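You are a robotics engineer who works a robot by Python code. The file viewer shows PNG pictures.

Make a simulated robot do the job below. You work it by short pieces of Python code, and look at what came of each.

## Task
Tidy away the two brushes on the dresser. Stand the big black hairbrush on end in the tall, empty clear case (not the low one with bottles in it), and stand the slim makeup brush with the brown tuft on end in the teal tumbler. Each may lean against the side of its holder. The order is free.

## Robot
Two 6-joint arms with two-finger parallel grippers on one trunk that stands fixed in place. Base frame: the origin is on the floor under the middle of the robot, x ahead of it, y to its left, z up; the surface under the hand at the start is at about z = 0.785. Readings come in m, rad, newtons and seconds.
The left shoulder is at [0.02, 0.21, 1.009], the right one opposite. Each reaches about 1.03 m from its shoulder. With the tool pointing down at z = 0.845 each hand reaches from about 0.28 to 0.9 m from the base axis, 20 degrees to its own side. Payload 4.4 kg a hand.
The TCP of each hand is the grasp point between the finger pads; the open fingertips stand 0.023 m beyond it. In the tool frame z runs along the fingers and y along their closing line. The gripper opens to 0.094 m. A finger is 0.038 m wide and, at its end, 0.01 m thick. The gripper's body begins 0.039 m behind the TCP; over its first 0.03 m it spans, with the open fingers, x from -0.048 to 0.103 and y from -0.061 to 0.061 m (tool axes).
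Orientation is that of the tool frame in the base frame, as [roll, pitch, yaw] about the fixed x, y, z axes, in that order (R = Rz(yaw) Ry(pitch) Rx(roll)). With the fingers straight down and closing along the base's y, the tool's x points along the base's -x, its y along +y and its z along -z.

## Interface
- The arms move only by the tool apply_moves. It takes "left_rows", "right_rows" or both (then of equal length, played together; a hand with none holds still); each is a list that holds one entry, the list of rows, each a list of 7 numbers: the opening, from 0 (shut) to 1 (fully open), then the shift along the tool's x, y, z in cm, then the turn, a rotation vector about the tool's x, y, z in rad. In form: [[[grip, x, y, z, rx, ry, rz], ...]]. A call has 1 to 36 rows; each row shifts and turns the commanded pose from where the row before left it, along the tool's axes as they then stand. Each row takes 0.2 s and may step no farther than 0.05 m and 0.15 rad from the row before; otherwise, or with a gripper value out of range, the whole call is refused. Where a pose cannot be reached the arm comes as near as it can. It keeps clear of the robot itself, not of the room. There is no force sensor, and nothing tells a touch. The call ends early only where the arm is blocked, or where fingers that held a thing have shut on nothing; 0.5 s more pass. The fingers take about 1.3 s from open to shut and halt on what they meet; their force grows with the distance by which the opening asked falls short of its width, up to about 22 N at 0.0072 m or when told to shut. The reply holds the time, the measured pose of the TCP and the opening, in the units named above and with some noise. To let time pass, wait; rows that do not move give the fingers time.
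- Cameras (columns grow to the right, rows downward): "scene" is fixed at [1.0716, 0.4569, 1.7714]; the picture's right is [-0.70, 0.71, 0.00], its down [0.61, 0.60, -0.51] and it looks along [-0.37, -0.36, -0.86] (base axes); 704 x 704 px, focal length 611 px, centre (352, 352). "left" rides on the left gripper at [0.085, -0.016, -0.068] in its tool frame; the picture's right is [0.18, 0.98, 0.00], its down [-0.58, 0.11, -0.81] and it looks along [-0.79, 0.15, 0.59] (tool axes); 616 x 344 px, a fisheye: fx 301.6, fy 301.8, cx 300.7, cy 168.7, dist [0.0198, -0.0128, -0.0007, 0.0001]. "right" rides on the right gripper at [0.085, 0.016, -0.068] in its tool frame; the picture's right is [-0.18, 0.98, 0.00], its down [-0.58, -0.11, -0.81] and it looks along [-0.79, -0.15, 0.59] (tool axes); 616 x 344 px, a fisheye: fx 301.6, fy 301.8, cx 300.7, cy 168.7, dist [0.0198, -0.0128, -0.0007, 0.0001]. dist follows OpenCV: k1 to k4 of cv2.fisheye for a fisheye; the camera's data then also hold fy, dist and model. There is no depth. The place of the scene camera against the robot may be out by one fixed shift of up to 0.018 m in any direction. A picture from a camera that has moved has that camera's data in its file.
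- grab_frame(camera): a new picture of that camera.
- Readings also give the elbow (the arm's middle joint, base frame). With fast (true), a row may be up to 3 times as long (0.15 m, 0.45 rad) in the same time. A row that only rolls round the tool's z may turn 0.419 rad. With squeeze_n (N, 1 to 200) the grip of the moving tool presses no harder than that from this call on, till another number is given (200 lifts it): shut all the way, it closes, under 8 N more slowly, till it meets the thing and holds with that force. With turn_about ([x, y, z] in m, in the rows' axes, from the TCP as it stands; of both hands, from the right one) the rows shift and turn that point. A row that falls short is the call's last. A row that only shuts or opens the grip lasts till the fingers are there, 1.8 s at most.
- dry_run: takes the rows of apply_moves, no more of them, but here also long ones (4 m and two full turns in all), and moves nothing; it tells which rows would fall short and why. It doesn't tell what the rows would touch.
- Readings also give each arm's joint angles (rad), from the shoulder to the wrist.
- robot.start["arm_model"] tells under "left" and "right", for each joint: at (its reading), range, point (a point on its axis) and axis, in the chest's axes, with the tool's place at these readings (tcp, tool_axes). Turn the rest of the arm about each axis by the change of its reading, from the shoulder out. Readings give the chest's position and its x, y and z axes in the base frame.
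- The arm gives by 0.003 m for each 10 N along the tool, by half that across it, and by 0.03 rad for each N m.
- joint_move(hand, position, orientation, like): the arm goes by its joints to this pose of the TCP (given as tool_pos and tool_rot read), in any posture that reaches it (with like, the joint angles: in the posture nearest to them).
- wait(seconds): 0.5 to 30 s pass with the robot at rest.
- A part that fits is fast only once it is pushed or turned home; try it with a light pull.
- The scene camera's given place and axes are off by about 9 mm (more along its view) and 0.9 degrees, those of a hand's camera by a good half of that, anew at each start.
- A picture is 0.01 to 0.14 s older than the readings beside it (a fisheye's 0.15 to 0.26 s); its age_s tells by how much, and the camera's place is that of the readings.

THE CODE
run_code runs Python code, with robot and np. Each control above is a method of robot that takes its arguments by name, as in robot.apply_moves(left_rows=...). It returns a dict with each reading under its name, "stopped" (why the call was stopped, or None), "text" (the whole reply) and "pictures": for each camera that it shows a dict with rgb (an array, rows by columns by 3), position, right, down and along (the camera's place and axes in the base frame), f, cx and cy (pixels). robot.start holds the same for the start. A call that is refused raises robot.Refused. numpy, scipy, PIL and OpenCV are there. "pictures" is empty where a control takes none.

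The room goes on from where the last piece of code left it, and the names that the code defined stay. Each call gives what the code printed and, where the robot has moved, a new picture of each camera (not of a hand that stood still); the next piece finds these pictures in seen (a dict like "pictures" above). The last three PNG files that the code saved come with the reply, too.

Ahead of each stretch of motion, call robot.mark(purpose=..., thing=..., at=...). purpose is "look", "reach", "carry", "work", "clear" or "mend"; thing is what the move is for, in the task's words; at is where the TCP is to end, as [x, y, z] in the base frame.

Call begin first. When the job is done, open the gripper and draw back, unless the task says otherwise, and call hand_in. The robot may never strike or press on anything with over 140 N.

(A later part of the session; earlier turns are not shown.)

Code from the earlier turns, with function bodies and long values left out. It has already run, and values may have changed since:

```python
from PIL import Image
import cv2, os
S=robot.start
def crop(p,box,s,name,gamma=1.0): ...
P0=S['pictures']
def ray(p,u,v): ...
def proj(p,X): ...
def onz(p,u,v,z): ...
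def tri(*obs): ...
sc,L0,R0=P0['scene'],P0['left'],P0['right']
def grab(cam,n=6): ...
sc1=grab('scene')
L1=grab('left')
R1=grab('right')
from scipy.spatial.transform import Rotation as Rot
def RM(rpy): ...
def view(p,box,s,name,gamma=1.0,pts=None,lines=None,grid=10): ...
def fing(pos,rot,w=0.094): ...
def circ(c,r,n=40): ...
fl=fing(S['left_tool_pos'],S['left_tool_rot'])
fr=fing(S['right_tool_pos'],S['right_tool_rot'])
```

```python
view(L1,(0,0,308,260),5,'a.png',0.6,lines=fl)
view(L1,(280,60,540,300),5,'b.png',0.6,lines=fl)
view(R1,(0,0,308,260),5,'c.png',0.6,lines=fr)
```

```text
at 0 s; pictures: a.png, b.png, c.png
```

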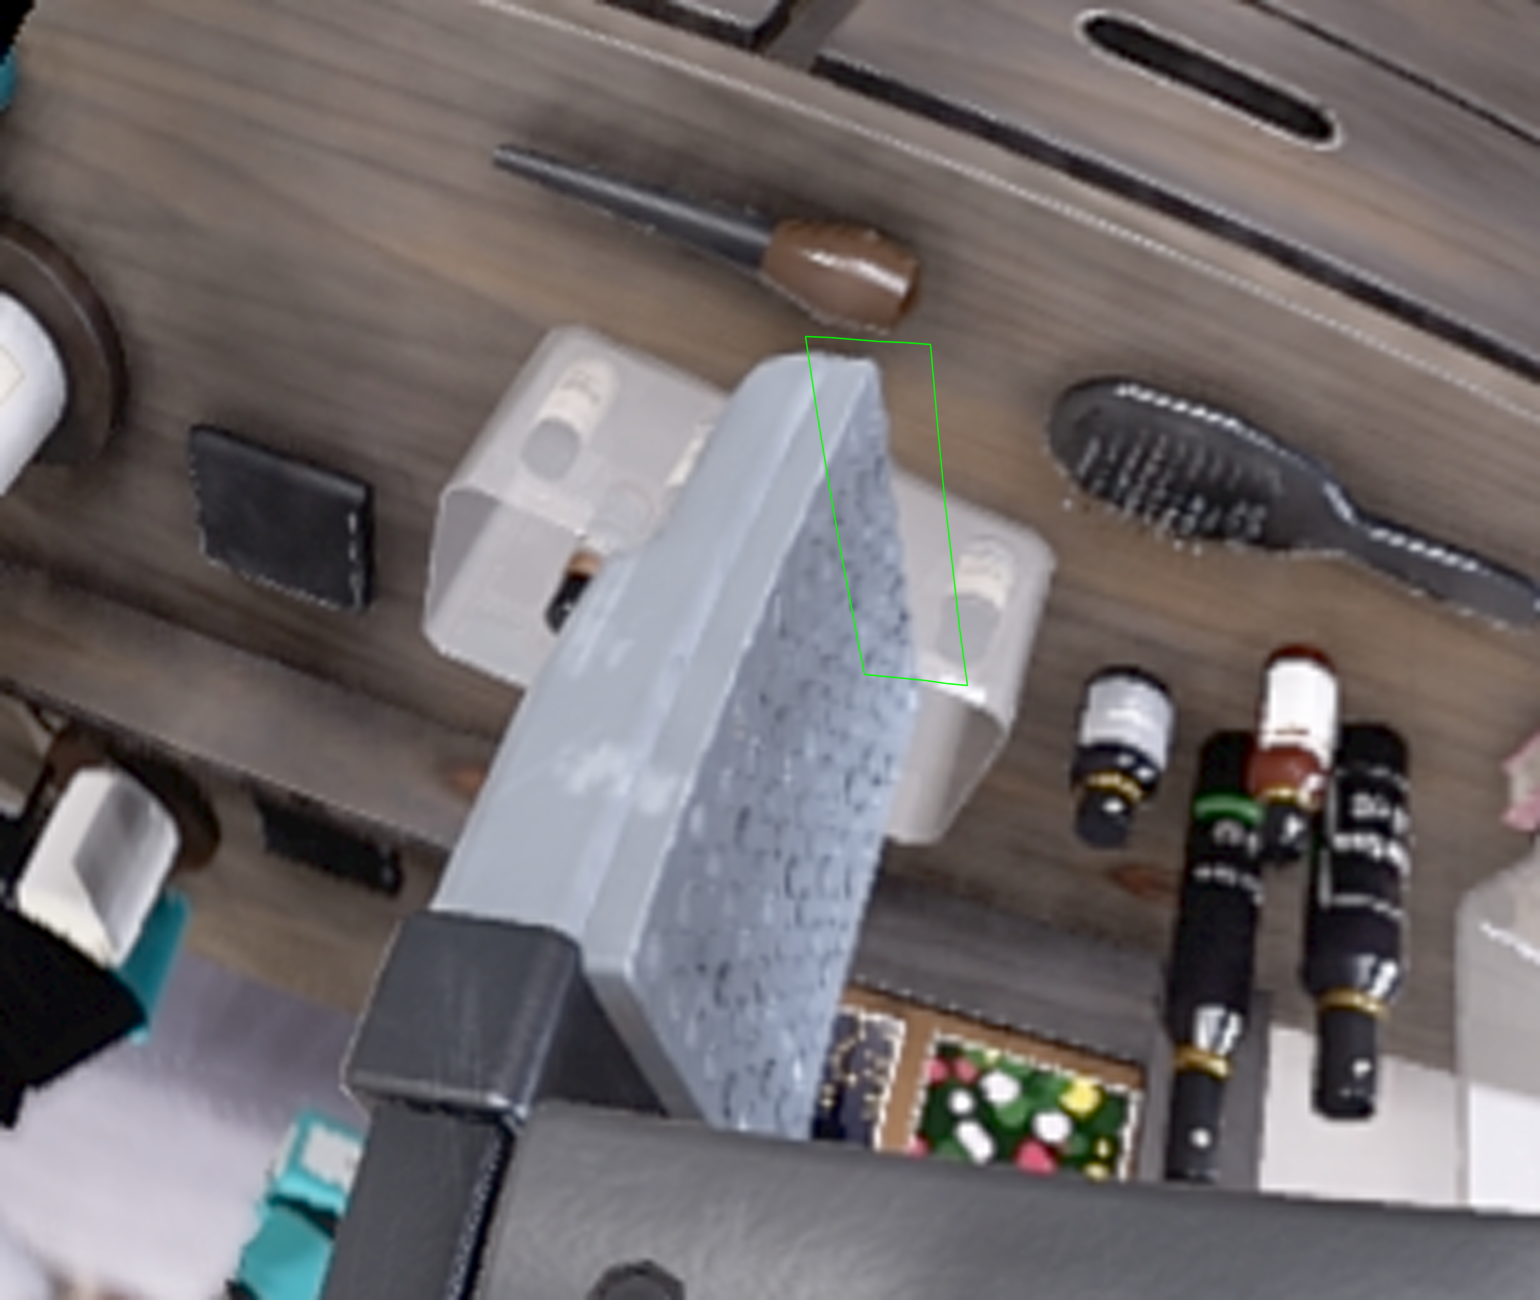

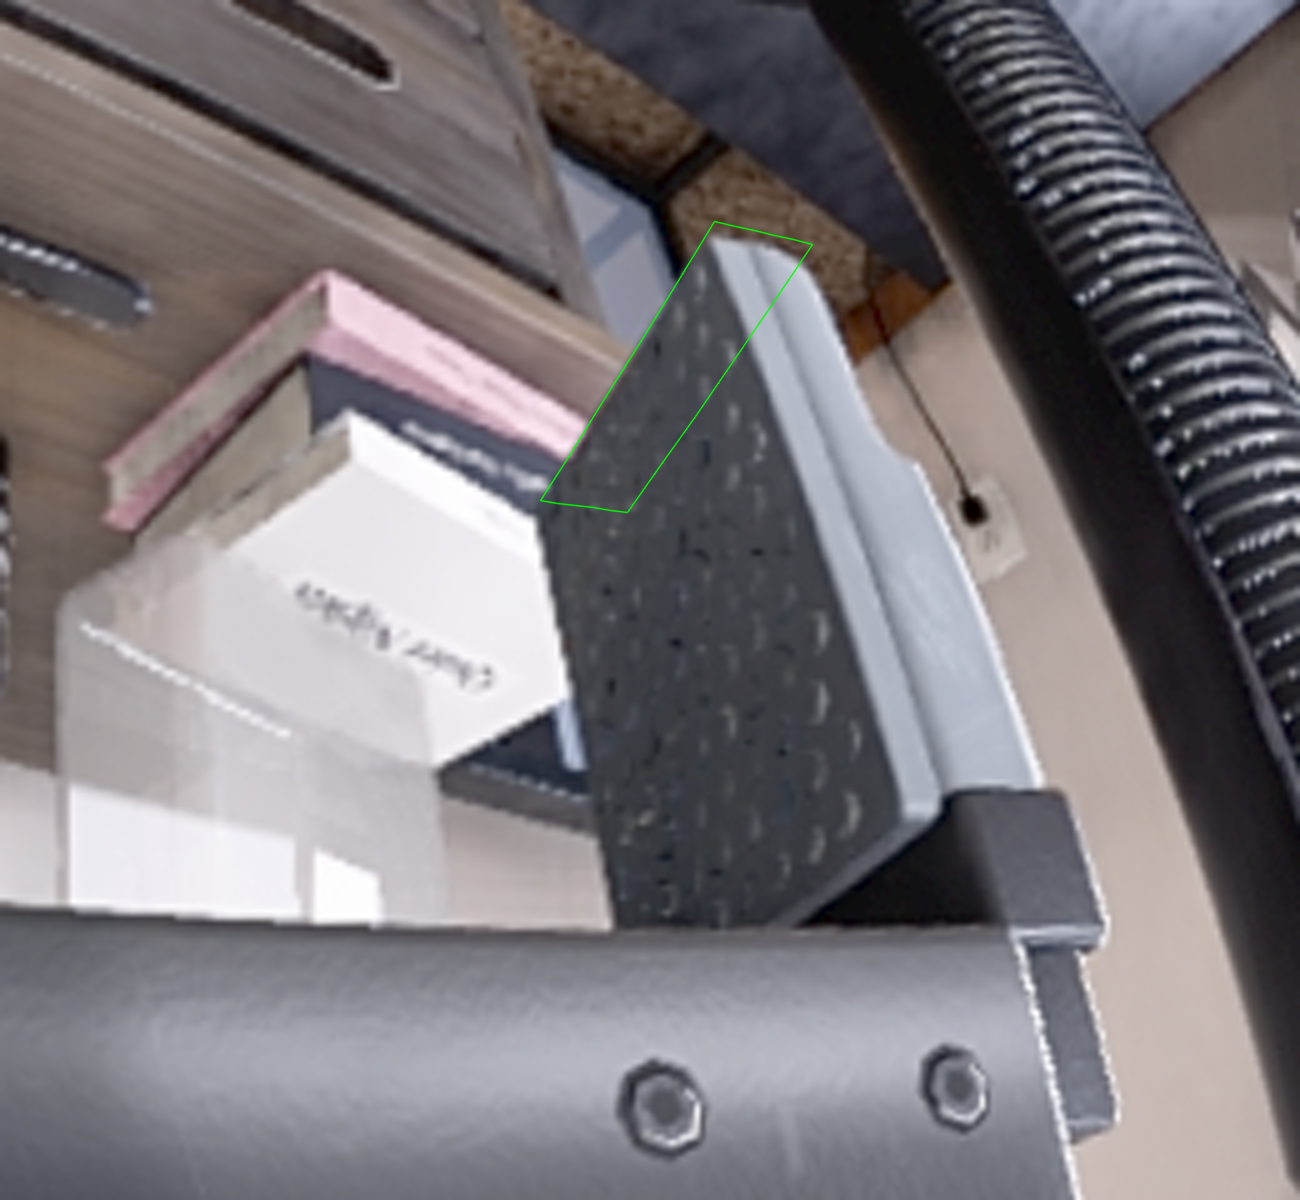

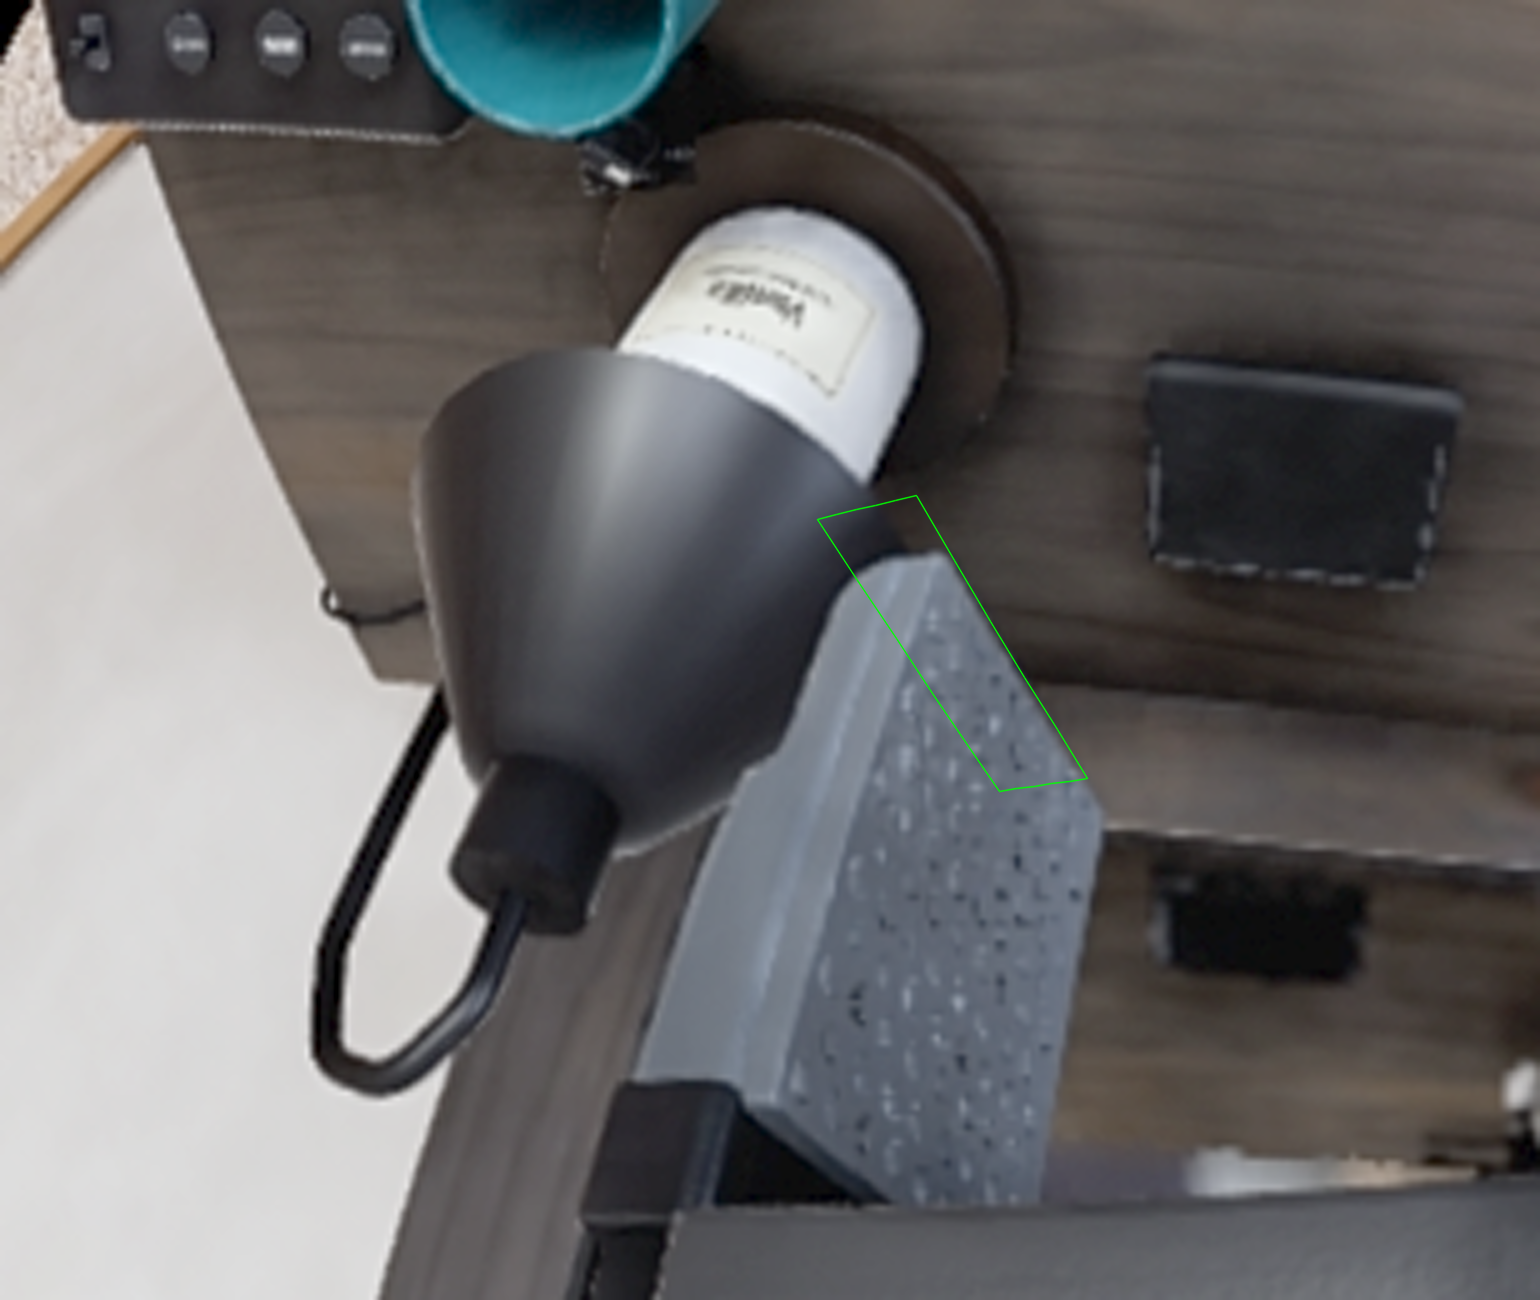

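```python
view(R1,(316,0,616,260),5,'a.png',0.6,lines=fr)
view(sc1,(0,70,280,350),5,'b.png',0.6)
view(sc1,(150,280,430,580),5,'c.png',0.6)
```

```text
at 0 s; pictures: a.png, b.png, c.png
```

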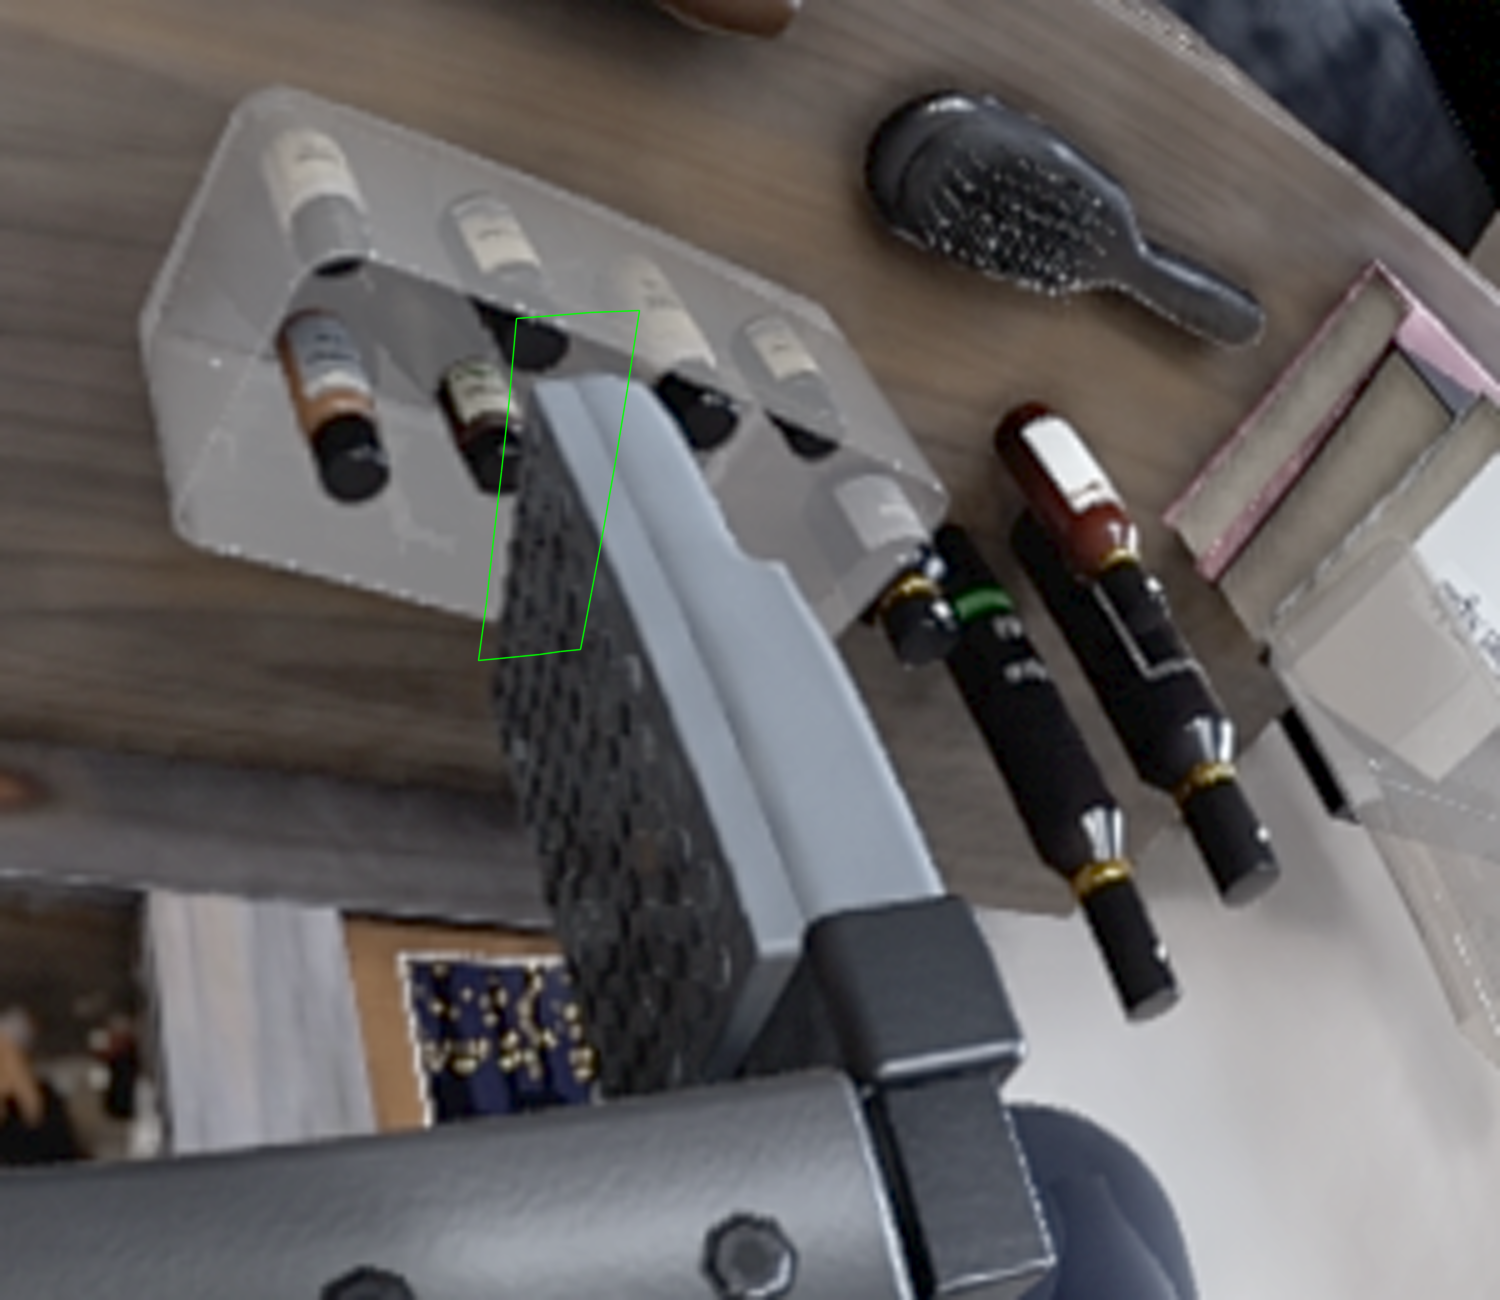

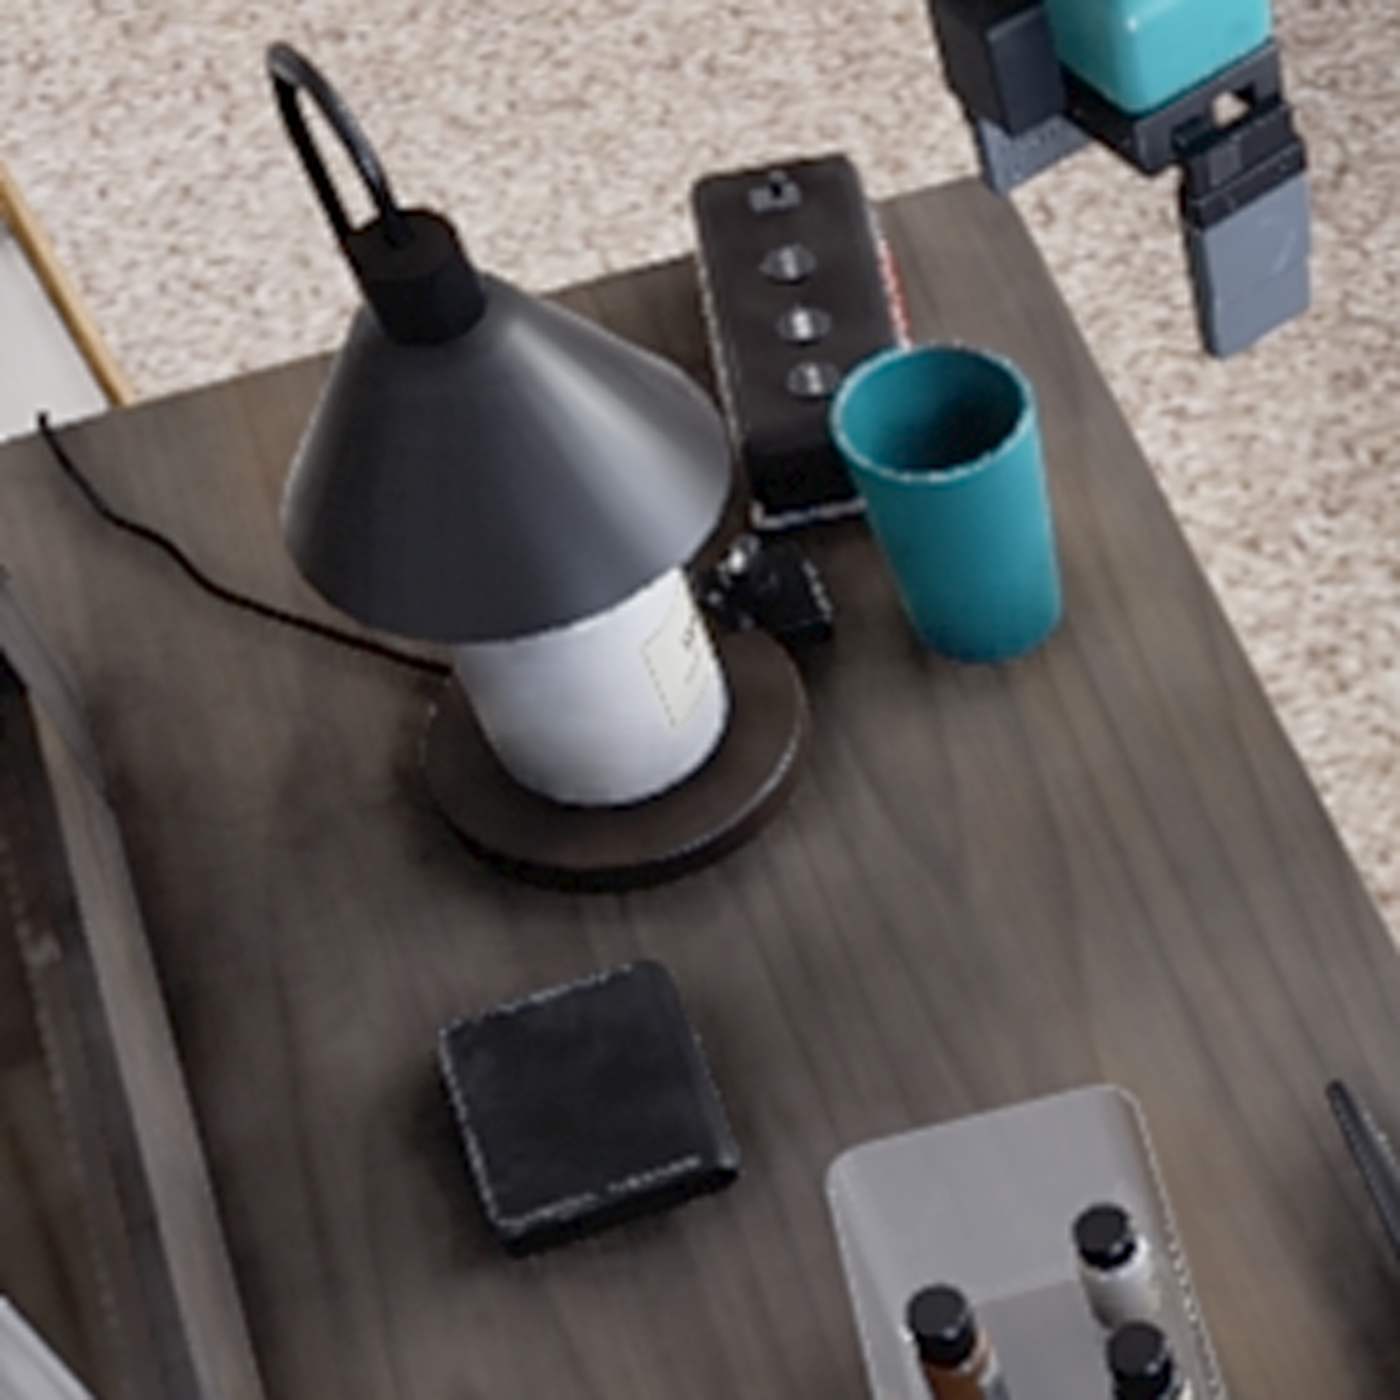

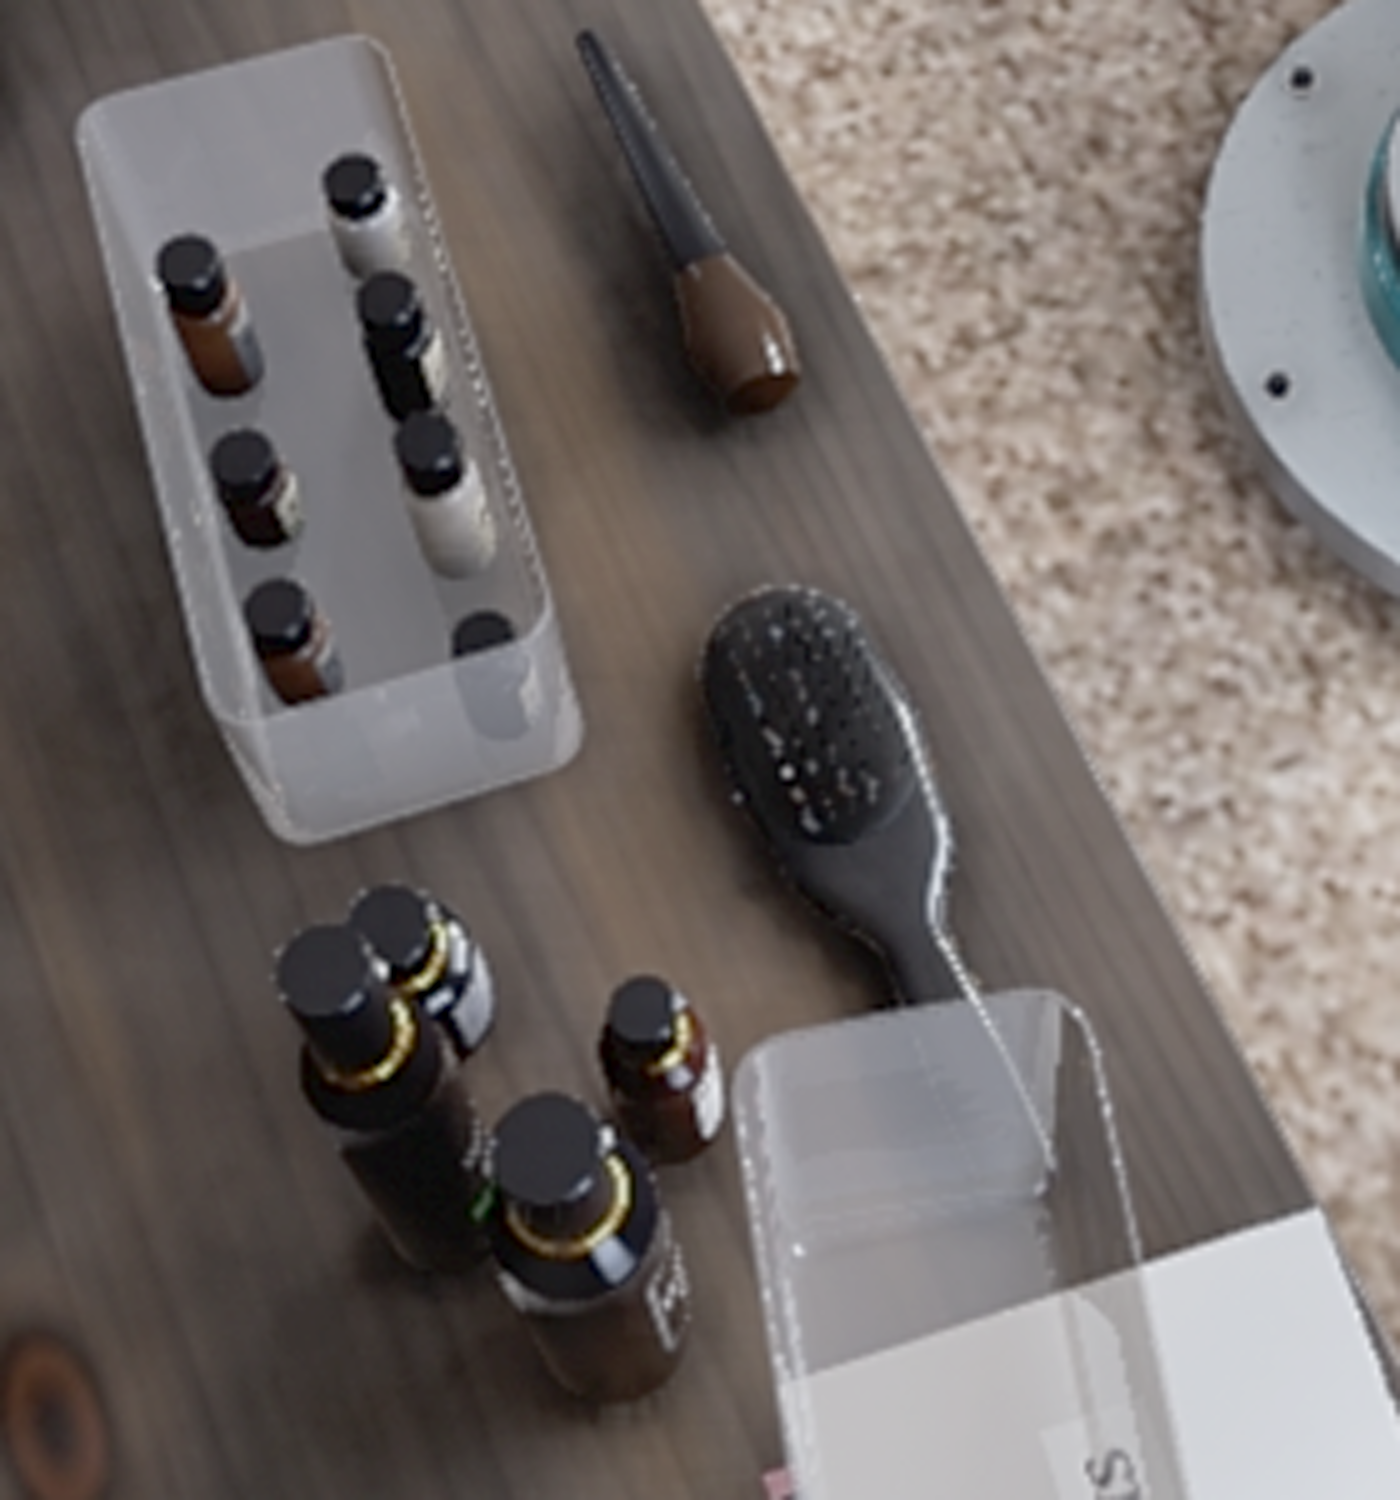

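```python
from scipy.optimize import least_squares
PICS={'s':('scene',sc1),'L1':('left',L1),'R1':('right',R1)}
OBS=[]  # (pic,name,u,v,sigma)
def add(pic,org,s,sig=0.7,**kw):
    for n,uv in kw.items():
        OBS.append((pic,n,org[0]+(uv[0]+.5)/s-.5,org[1]+(uv[1]+.5)/s-.5,uv[2] if len(uv)>2 else sig))
add('s',(0,70),5,k1=(788,264),k2=(804,324),k3=(814,380),lampt=(402,243),w1=(442,1032,1),w2=(503,1230,1),lab=(672,727),cord=(42,415,1.5))
add('s',(150,280),5,mtip=(586,34),mjun=(703,267,1.2),mend=(764,388,1.2),c1=(188,260),cblue=(390,915),cgreen=(323,968),cbig=(547,1143),cred=(642,1006),knot=(52,1420,1.2),book=(1318,1207),c3=(425,437,1))
add('L1',(0,0),5,mtip=(496,154),mjun=(770,246,1.2),mend=(908,292,1.2),w1=(207,555,1),w2=(358,610,1),cblue=(1102,826),cbig=(1345,1103),cred=(1282,848),knot=(1137,880,1.2))
add('L1',(280,60),5,book=(353,460),pk1=(331,270),pk2=(104,466),bookb=(349,411),navy=(307,355))
add('R1',(0,0),5,k1=(188,44),k2=(281,44),k3=(366,48),lampt=(518,888),w1=(1153,558,1),w2=(1420,586,1),lab=(835,396),cord=(326,600,1.5))
add('R1',(316,0),5,c1=(356,476),cblue=(927,642),cgreen=(1153,1003),cbig=(1251,882),cred=(1143,617,1.2),pk1=(1376,261),pk2=(1164,521),bookb=(1484,395),navy=(1396,343),c3=(710,425,1))
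# tool-fixed features: name T_<kind>_<sx>_<sy>_<pic of the tool pose>
add('L1',(0,0),5,T_tip_p_m_L1=(874,362,1),T_tip_m_m_L1=(918,682,1.5),T_base_p_m_L1=(630,966,1))
add('L1',(280,60),5,T_tip_p_p_L1=(711,238,1),T_tip_m_p_L1=(536,510,1.5),T_base_p_p_L1=(903,818,1),T_s1_p_p_L1=(663,1108),T_s2_p_p_L1=(956,1087))
add('L1',(0,0),2.5,T_s1_p_m_L1=(528,688),T_s2_p_m_L1=(318,657))
add('R1',(0,0),5,T_tip_p_m_R1=(941,554,1),T_tip_m_m_R1=(1103,815,1.5),T_base_p_m_R1=(780,1102,1))
add('R1',(316,0),5,T_tip_p_p_R1=(531,381,1),T_tip_m_p_R1=(491,692,2),T_base_p_p_R1=(760,953,1),T_s2_p_p_R1=(750,1257))
add('R1',(0,0),1,T_s1_p_p_R1=(389.5,263,1.2),T_s1_p_m_R1=(205.5,272.5,1.2),T_s2_p_m_R1=(148.5,271,1.2))
add('s',(170,40),9,T_tip_m_m_R1=(273,620),T_tip_m_p_R1=(645,900))
add('s',(460,110),8,T_tip_m_m_L1=(135,522),T_tip_p_m_L1=(270,408),T_tip_m_p_L1=(607,828))
add('s',(380,250),5,0.5,B_0=(152,229),B_1=(128,535),B_2=(452,740),B_3=(785,605),B_4=(769,294))
TOOL={'L1':(np.array(S['left_tool_pos']),RM(S['left_tool_rot']),0.094),'R1':(np.array(S['right_tool_pos']),RM(S['right_tool_rot']),0.094)}
ZK={'knot':(0,0.001),'pk1':(0,0.001),'pk2':(0,0.001),'mtip':(0.004,0.001)}
def corr(p,c):
    R=np.c_[p['right'],p['down'],p['along']]; U,_,V=np.linalg.svd(R); R=U@V
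    q=dict(p); q['position']=p['position']+R@c[:3]; R2=R@Rot.from_rotvec(c[3:]).as_matrix()
    q['right'],q['down'],q['along']=R2.T; return q
def BA(verbose=True):
    global CAL,PTS,G
    names=sorted({o[1] for o in OBS if o[1][:2] not in('T_','B_')})
    X0=[tri(*[(PICS[o[0]][1],o[2],o[3]) for o in OBS if o[1]==n])[0] for n in names]
    g0=np.array([.018,.0225,.047, .019,-.03, .035,.02,-.048,.045, .235,.03,-np.pi/3,0.785]); gs=np.array([.001,.0007,.0005,.002,.02,.02,.02,.02,.02,.05,.01,1,0.003])
    hp=[k for k in PICS if PICS[k][0]!='scene']
    x0=np.r_[np.zeros(18),g0,np.zeros(6*len(hp)),np.ravel(X0)]
    n0=18+len(g0); n1=n0+6*len(hp)
    def f(x):
        c={'scene':x[:6],'left':x[6:12],'right':x[12:18]}; g=x[18:n0]; X=dict(zip(names,x[n1:].reshape(-1,3)))
        e=dict(zip(hp,x[n0:n1].reshape(-1,6)))
        cam0={k:corr(p,c[t]) for k,(t,p) in PICS.items()}
        cams={k:(corr(cam0[k],e[k]) if k in e else cam0[k]) for k in PICS}
        r=[]
        for pic,n,u,v,sg in OBS:
            cm=cams[pic]
            if n[:2]=='T_':
                _,kind,sx,sy,tp=n.split('_'); sx=1 if sx=='p' else -1; sy=1 if sy=='p' else -1
                pos,R,w=TOOL[tp]; hw=g[2]-(0.094-w)/2
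                q={'tip':(sx*g[0],sy*hw,g[1]),'base':(g[3],sy*hw,g[4]),'s1':(g[5],sy*g[6],g[7]),'s2':(g[5],sy*g[8],g[7])}[kind]
                P=pos+R@np.array(q)
                if tp==pic: cm=cam0[pic]
            elif n[:2]=='B_':
                a=g[11]+int(n[2])*np.pi/3; P=np.array([g[9]*np.cos(a),g[9]*np.sin(a),g[10]])
            else: P=X[n]
            r+=list((proj(cm,P)[0]-(u,v))/sg)
        r+=list(x[:6]/[.011,.011,.013,.01,.01,.01])+list(x[6:18]/([.003,.003,.004,.006,.006,.006]*2))+list((g-g0)/gs)
        r+=list(x[n0:n1]/([.0005]*3+[.001]*3)*1) if len(hp)==1 else list(x[n0:n1]/np.tile([.0005]*3+[.001]*3,len(hp)))
        r+=[(X[n][2]-g[12]-dz)/s for n,(dz,s) in ZK.items() if n in X]
        return np.array(r)
    sol=least_squares(f,x0,loss='soft_l1',f_scale=1.5,x_scale=0.01)
    x=sol.x; CAL={'scene':x[:6],'left':x[6:12],'right':x[12:18]}; G=x[18:n0]; PTS=dict(zip(names,x[n1:].reshape(-1,3)))
    sd=np.sqrt(np.diag(np.linalg.inv(sol.jac.T@sol.jac)))
    if verbose:
        print(CAL,G,'cost',sol.cost)
        for n,s_ in zip(names,sd[n1:].reshape(-1,3)): print(n,PTS[n],s_)
        r=sol.fun[:2*len(OBS)].reshape(-1,2)
        print([(o[0],o[1],(e*o[4]).round(1)) for o,e in zip(OBS,r) if np.abs(e).max()>2])
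BA()
def C(p,cam): return corr(p,CAL[cam])
```

```text
{'scene': array([-0.003 , -0.0011,  0.0027, -0.0154,  0.0141, -0.0105]), 'left': array([ 0.0013, -0.0011,  0.0026, -0.0023,  0.0059,  0.0046]), 'right': array([-0.0012, -0.0032, -0.0039, -0.0003, -0.0038,  0.004 ])} [ 0.0182  0.0225  0.048   0.018  -0.0287  0.0264  0.0215 -0.0488  0.0391
  0.2459  0.0358 -1.4286  0.7875] cost 64.03798651629423
book [0.8387 0.3666 0.8945] [0.0016 0.0013 0.0023]
bookb [0.841  0.3674 0.869 ] [0.0033 0.0026 0.0032]
c1 [ 0.8626 -0.1318  0.8643] [0.0016 0.0013 0.0021]
c3 [ 0.8505 -0.0169  0.8698] [0.0018 0.0016 0.0025]
cbig [0.9904 0.2233 0.9824] [0.0015 0.0013 0.0021]
cblue [0.9659 0.1031 0.8685] [0.0017 0.0014 0.0022]
cgreen [1.0045 0.1594 1.0172] [0.0015 0.0015 0.0022]
cord [ 0.834  -0.8617  0.7725] [0.0033 0.0101 0.0077]
cred [0.9346 0.186  0.8923] [0.0016 0.0013 0.0023]
k1 [ 0.5621 -0.6404  0.8321] [0.0023 0.0067 0.0059]
k2 [ 0.5821 -0.5998  0.8349] [0.002  0.0058 0.0054]
k3 [ 0.5997 -0.5695  0.8338] [0.0018 0.0051 0.0051]
knot [1.1334 0.1213 0.7871] [0.0027 0.0028 0.0027]
lab [ 0.7773 -0.4743  0.8315] [0.0056 0.0075 0.0087]
lampt [ 0.7646 -0.5005  1.0386] [0.0015 0.0025 0.0019]
mend [0.7341 0.018  0.8006] [0.0022 0.0023 0.0039]
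mjun [ 0.7154 -0.0353  0.8019] [0.0022 0.0025 0.004 ]
mtip [ 0.674  -0.1522  0.7925] [0.0024 0.0022 0.0028]
navy [0.8564 0.3585 0.8215] [0.0033 0.0026 0.0035]
pk1 [0.8371 0.3669 0.7873] [0.0027 0.0023 0.0026]
pk2 [0.9902 0.294  0.7874] [0.0034 0.0023 0.0026]
w1 [ 0.9056 -0.4138  0.7984] [0.0023 0.0028 0.0035]
w2 [ 0.9413 -0.3171  0.7995] [0.0022 0.0023 0.0032]
[('s', 'lab', array([-14.4,  -2.1])), ('L1', 'mtip', array([ 0.1, -2.8])), ('L1', 'knot', array([5. , 1.9])), ('R1', 'lab', array([ 1.5, -1.9]))]
at 0 s; pictures: none, as the robot has not moved
```

```python
OBS[:]=[o for o in OBS if o[1] not in('lab','knot')]
BA()
s=C(sc1,'scene');l=C(L1,'left');r_=C(R1,'right')
ZT=G[12]
def px(org,s_,u,v): return org[0]+(u+.5)/s_-.5, org[1]+(v+.5)/s_-.5
# orthophoto helper
def ortho(p,z,xr,yr,res=0.00025,gamma=0.55):
    xs=np.arange(xr[1],xr[0],-res); ys=np.arange(yr[1],yr[0],-res)
    X,Y=np.meshgrid(xs,ys,indexing='ij')
    uv=proj(p,np.c_[X.ravel(),Y.ravel(),np.full(X.size,z)]).astype(np.float32)
    a=cv2.remap(p['rgb'],uv[:,0].reshape(X.shape),uv[:,1].reshape(X.shape),cv2.INTER_CUBIC)
    a=np.ascontiguousarray(((a/255.)**gamma*255).astype(np.uint8))
    for x in np.arange(np.ceil(xr[0]*50)/50,xr[1],0.02):
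        for y in np.arange(np.ceil(yr[0]*50)/50,yr[1],0.02):
            cv2.circle(a,(int((yr[1]-y)/res),int((xr[1]-x)/res)),1,(0,255,0),-1)
        cv2.putText(a,'%.2f'%x,(0,int((xr[1]-x)/res)),0,0.4,(255,255,0))
    for y in np.arange(np.ceil(yr[0]*50)/50,yr[1],0.02): cv2.putText(a,'%.2f'%y,(int((yr[1]-y)/res)-15,12),0,0.4,(255,255,0))
    return a
def save(a,n): Image.fromarray(a).save(n)
save(np.vstack([ortho(p,ZT+0.012,(0.75,0.91),(0.04,0.32),res=0.0003) for p in (s,l,r_)]),'a.png')
save(np.vstack([ortho(p,ZT+0.012,(0.65,0.78),(-0.18,0.04),res=0.0002) for p in (s,l)]),'b.png')
save(np.hstack([ortho(p,PTS['book'][2],(0.8,1.12),(0.2,0.58),res=0.0005,gamma=1) for p in (s,l)]),'c.png')
```

```text
{'scene': array([-0.003 , -0.0006,  0.0032, -0.0149,  0.0144, -0.0113]), 'left': array([ 0.0013, -0.0011,  0.0026, -0.0017,  0.0055,  0.0047]), 'right': array([-0.0013, -0.0032, -0.0039, -0.0006, -0.0031,  0.0033])} [ 0.0182  0.0225  0.048   0.018  -0.0287  0.0265  0.0214 -0.0488  0.0391
  0.2457  0.0375 -1.4279  0.789 ] cost 21.6898607284311
book [0.8383 0.3666 0.8943] [0.0016 0.0014 0.0023]
bookb [0.8402 0.3669 0.8692] [0.0033 0.0026 0.0033]
c1 [ 0.8626 -0.1316  0.8643] [0.0016 0.0013 0.0022]
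c3 [ 0.8503 -0.0168  0.8697] [0.0018 0.0016 0.0025]
cbig [0.99   0.2234 0.9822] [0.0015 0.0013 0.0021]
cblue [0.9656 0.1032 0.8684] [0.0017 0.0013 0.0023]
cgreen [1.0042 0.1598 1.0171] [0.0015 0.0015 0.0022]
cord [ 0.8342 -0.8601  0.7734] [0.0032 0.0101 0.0077]
cred [0.9342 0.1861 0.8921] [0.0016 0.0013 0.0023]
k1 [ 0.5626 -0.6395  0.833 ] [0.0023 0.0068 0.0059]
k2 [ 0.5825 -0.5992  0.8357] [0.002  0.0058 0.0054]
k3 [ 0.6    -0.5691  0.8345] [0.0019 0.0051 0.0051]
lampt [ 0.7647 -0.5001  1.0388] [0.0014 0.0025 0.0019]
mend [0.7338 0.018  0.8004] [0.0022 0.0023 0.004 ]
mjun [ 0.715  -0.0354  0.8017] [0.0022 0.0025 0.004 ]
mtip [ 0.6741 -0.1515  0.7939] [0.0023 0.0023 0.0029]
navy [0.8557 0.3581 0.8217] [0.0034 0.0026 0.0035]
pk1 [0.8355 0.3657 0.7887] [0.0028 0.0024 0.0028]
pk2 [0.9882 0.293  0.7888] [0.0036 0.0024 0.0028]
w1 [ 0.9055 -0.4135  0.7985] [0.0023 0.0028 0.0035]
w2 [ 0.9411 -0.3169  0.7995] [0.0022 0.0023 0.0033]
[('L1', 'mtip', array([ 0.2, -2.1]))]
at 0 s; pictures: a.png, b.png, c.png
```

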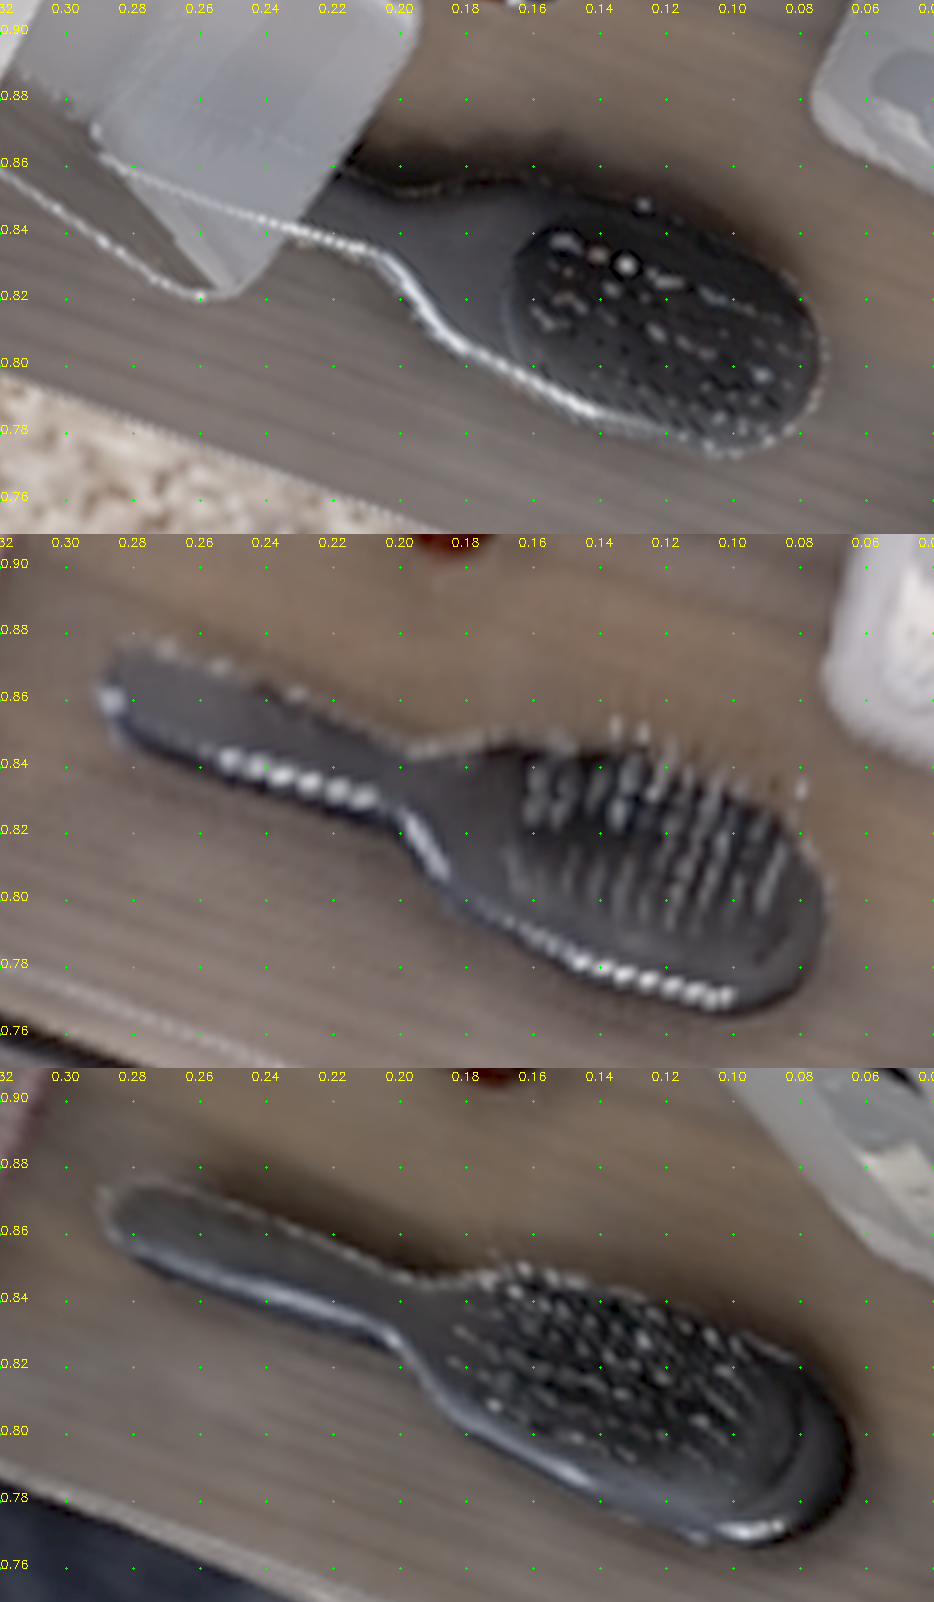

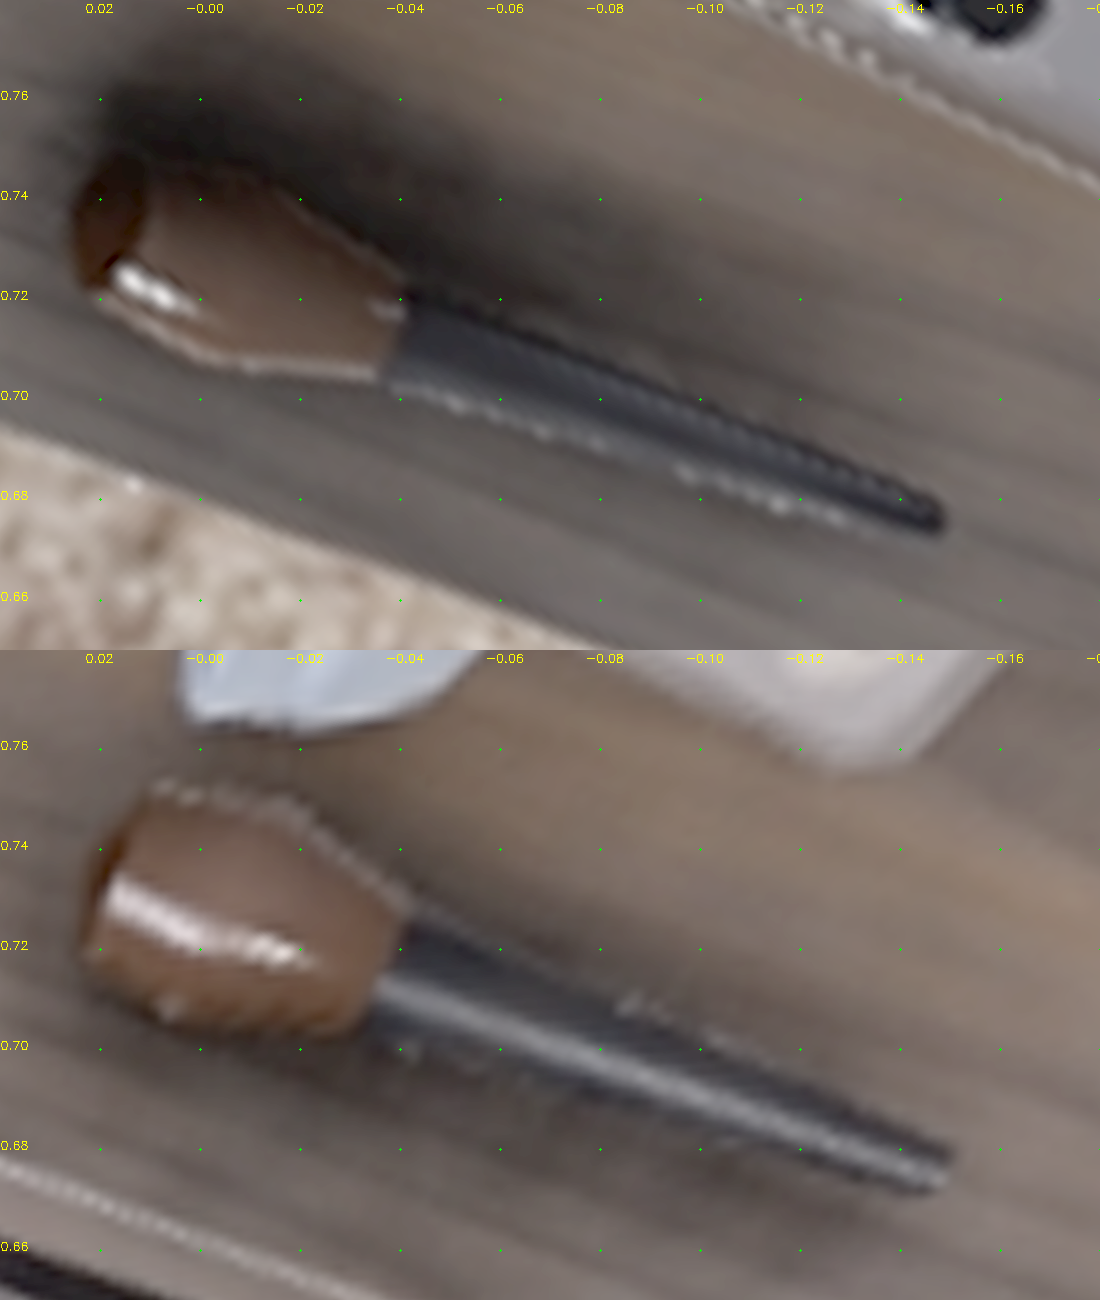

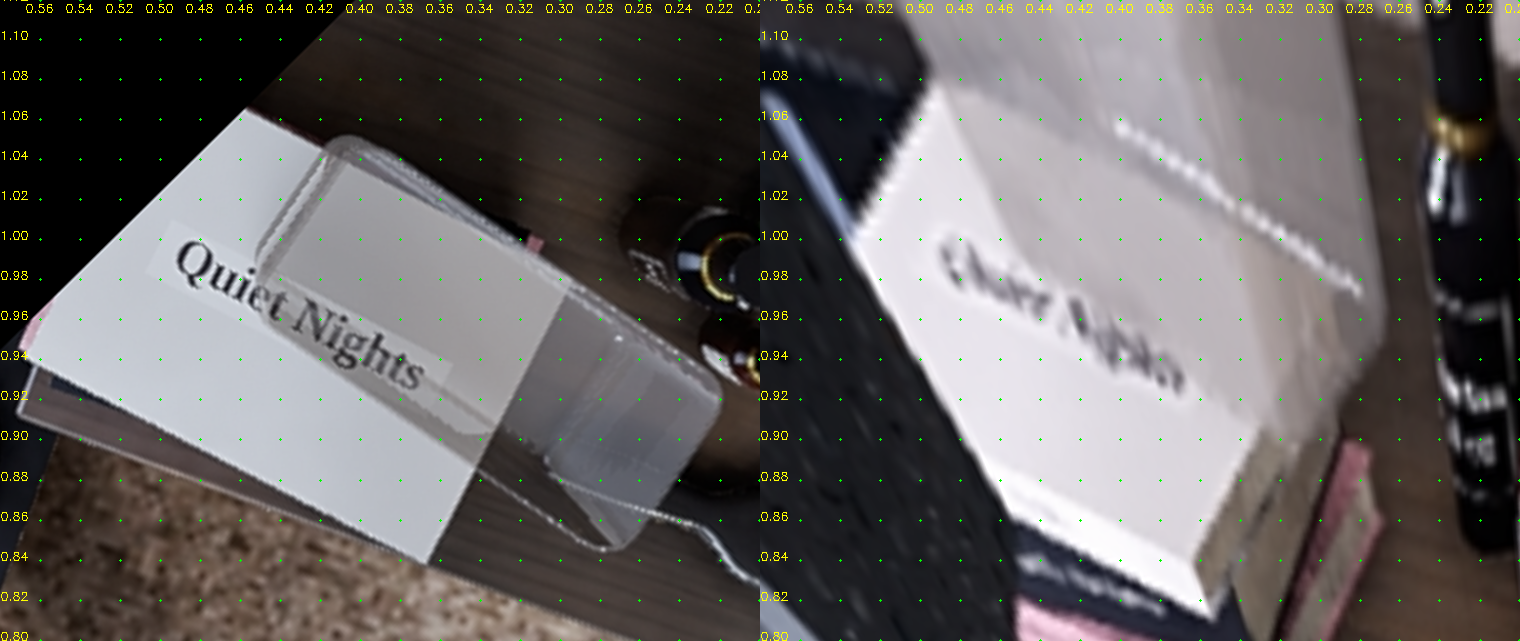

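```python
def rrect(c,yaw,L,W,rad,z,n=6):
    a=np.array([np.cos(yaw),np.sin(yaw)]);b=np.array([-a[1],a[0]]);P=[]
    for k,(sx,sy) in enumerate([(1,1),(-1,1),(-1,-1),(1,-1)]):
        for t in np.linspace(0,np.pi/2,n)+k*np.pi/2:
            q=np.array(c[:2])+a*(sx*(L/2-rad)+rad*np.cos(t))+b*(sy*(W/2-rad)+rad*np.sin(t));P.append([*q,z])
    return np.array(P+[P[0]])
def dpoly(uv,Q):
    A=Q[:-1];B=Q[1:];D=B-A;out=[]
    for p in np.atleast_2d(uv):
        t=np.clip(((p-A)*D).sum(1)/np.maximum((D*D).sum(1),1e-12),0,1);E=p-(A+t[:,None]*D);d=np.linalg.norm(E,axis=1);i=d.argmin()
        out.append(d[i]*np.sign(D[i,0]*E[i,1]-D[i,1]*E[i,0]))
    return np.array(out)
rimS=np.array([px((0,70),5,*q) for q in[(832,420),(850,374),(890,350),(940,342),(1000,354),(1034,395),(1010,448),(965,476),(910,481),(855,461)]])
rimR=np.array([px((0,0),5,*q) for q in[(407,5),(425,60),(470,112),(550,138),(620,110),(665,55),(678,5)]])
botS=np.array([px((0,70),5,*q) for q in[(918,635),(945,657),(985,662),(1030,648),(1057,620)]])
def f(x):
    return np.r_[dpoly(rimS,proj(s,circ((x[0],x[1],x[2]),x[3]))),dpoly(rimR,proj(r_,circ((x[0],x[1],x[2]),x[3]))),dpoly(botS,proj(s,circ((x[0],x[1],0.787),x[4])))]
so=least_squares(f,[.6,-.48,.9,.037,.03],x_scale=.01);print(so.x,so.fun.round(1));TU=so.x
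rimC=np.array([px((285,465),6,*q) for q in[(200,113),(300,93),(400,76),(470,88),(505,140),(530,260),(560,420),(600,600),(640,800),(675,980),(670,1040),(620,1072),(500,1097),(350,1130),(260,1147),(215,1115),(180,960),(145,680),(105,420),(72,210),(85,155)]])
def f(x,z): return dpoly(rimC,proj(s,rrect(x[:2],x[2],x[3],x[4],x[5],z)))
for z in(1.02,1.04,1.06,1.08):
    so=least_squares(f,[.97,.36,1.0,.18,.08,.012],args=(z,),x_scale=.01);print(z,so.x,np.abs(so.fun).max())
so=least_squares(f,[.97,.36,1.0,.18,.08,.012],args=(1.05,),x_scale=.01);x=so.x
top=rrect(x[:2],x[2],x[3],x[4],x[5],1.05);bot=rrect(x[:2],x[2],x[3]-.008,x[4]-.008,x[5],.8943)
view(s,(280,465,420,680),6,'a.png',0.9,lines=[top,bot])
view(l,(270,140,400,260),8,'b.png',1.5,lines=[top,bot])
view(r_,(536,70,616,240),7,'c.png',1.0,lines=[top,bot])
```

```text
[ 0.6039 -0.4604  0.8901  0.0408  0.0376] [-0.1  0.4  0.1 -0.4 -0.2  0.  -0.3  0.4  0.2 -0.  -0.3  0.2  0.7  0.3
 -1.2 -0.4  0.7 -1.   0.5  0.8  0.5 -0.5]
1.02 [0.9632 0.3523 0.9649 0.1944 0.0905 0.0135] 0.7909161301430757
1.04 [0.9661 0.355  0.9649 0.1892 0.0881 0.0131] 0.7909161362351178
1.06 [0.969  0.3577 0.9649 0.184  0.0857 0.0128] 0.79091615343136
1.08 [0.972  0.3604 0.9649 0.1789 0.0832 0.0124] 0.7909161702060592
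at 0 s; pictures: a.png, b.png, c.png
```

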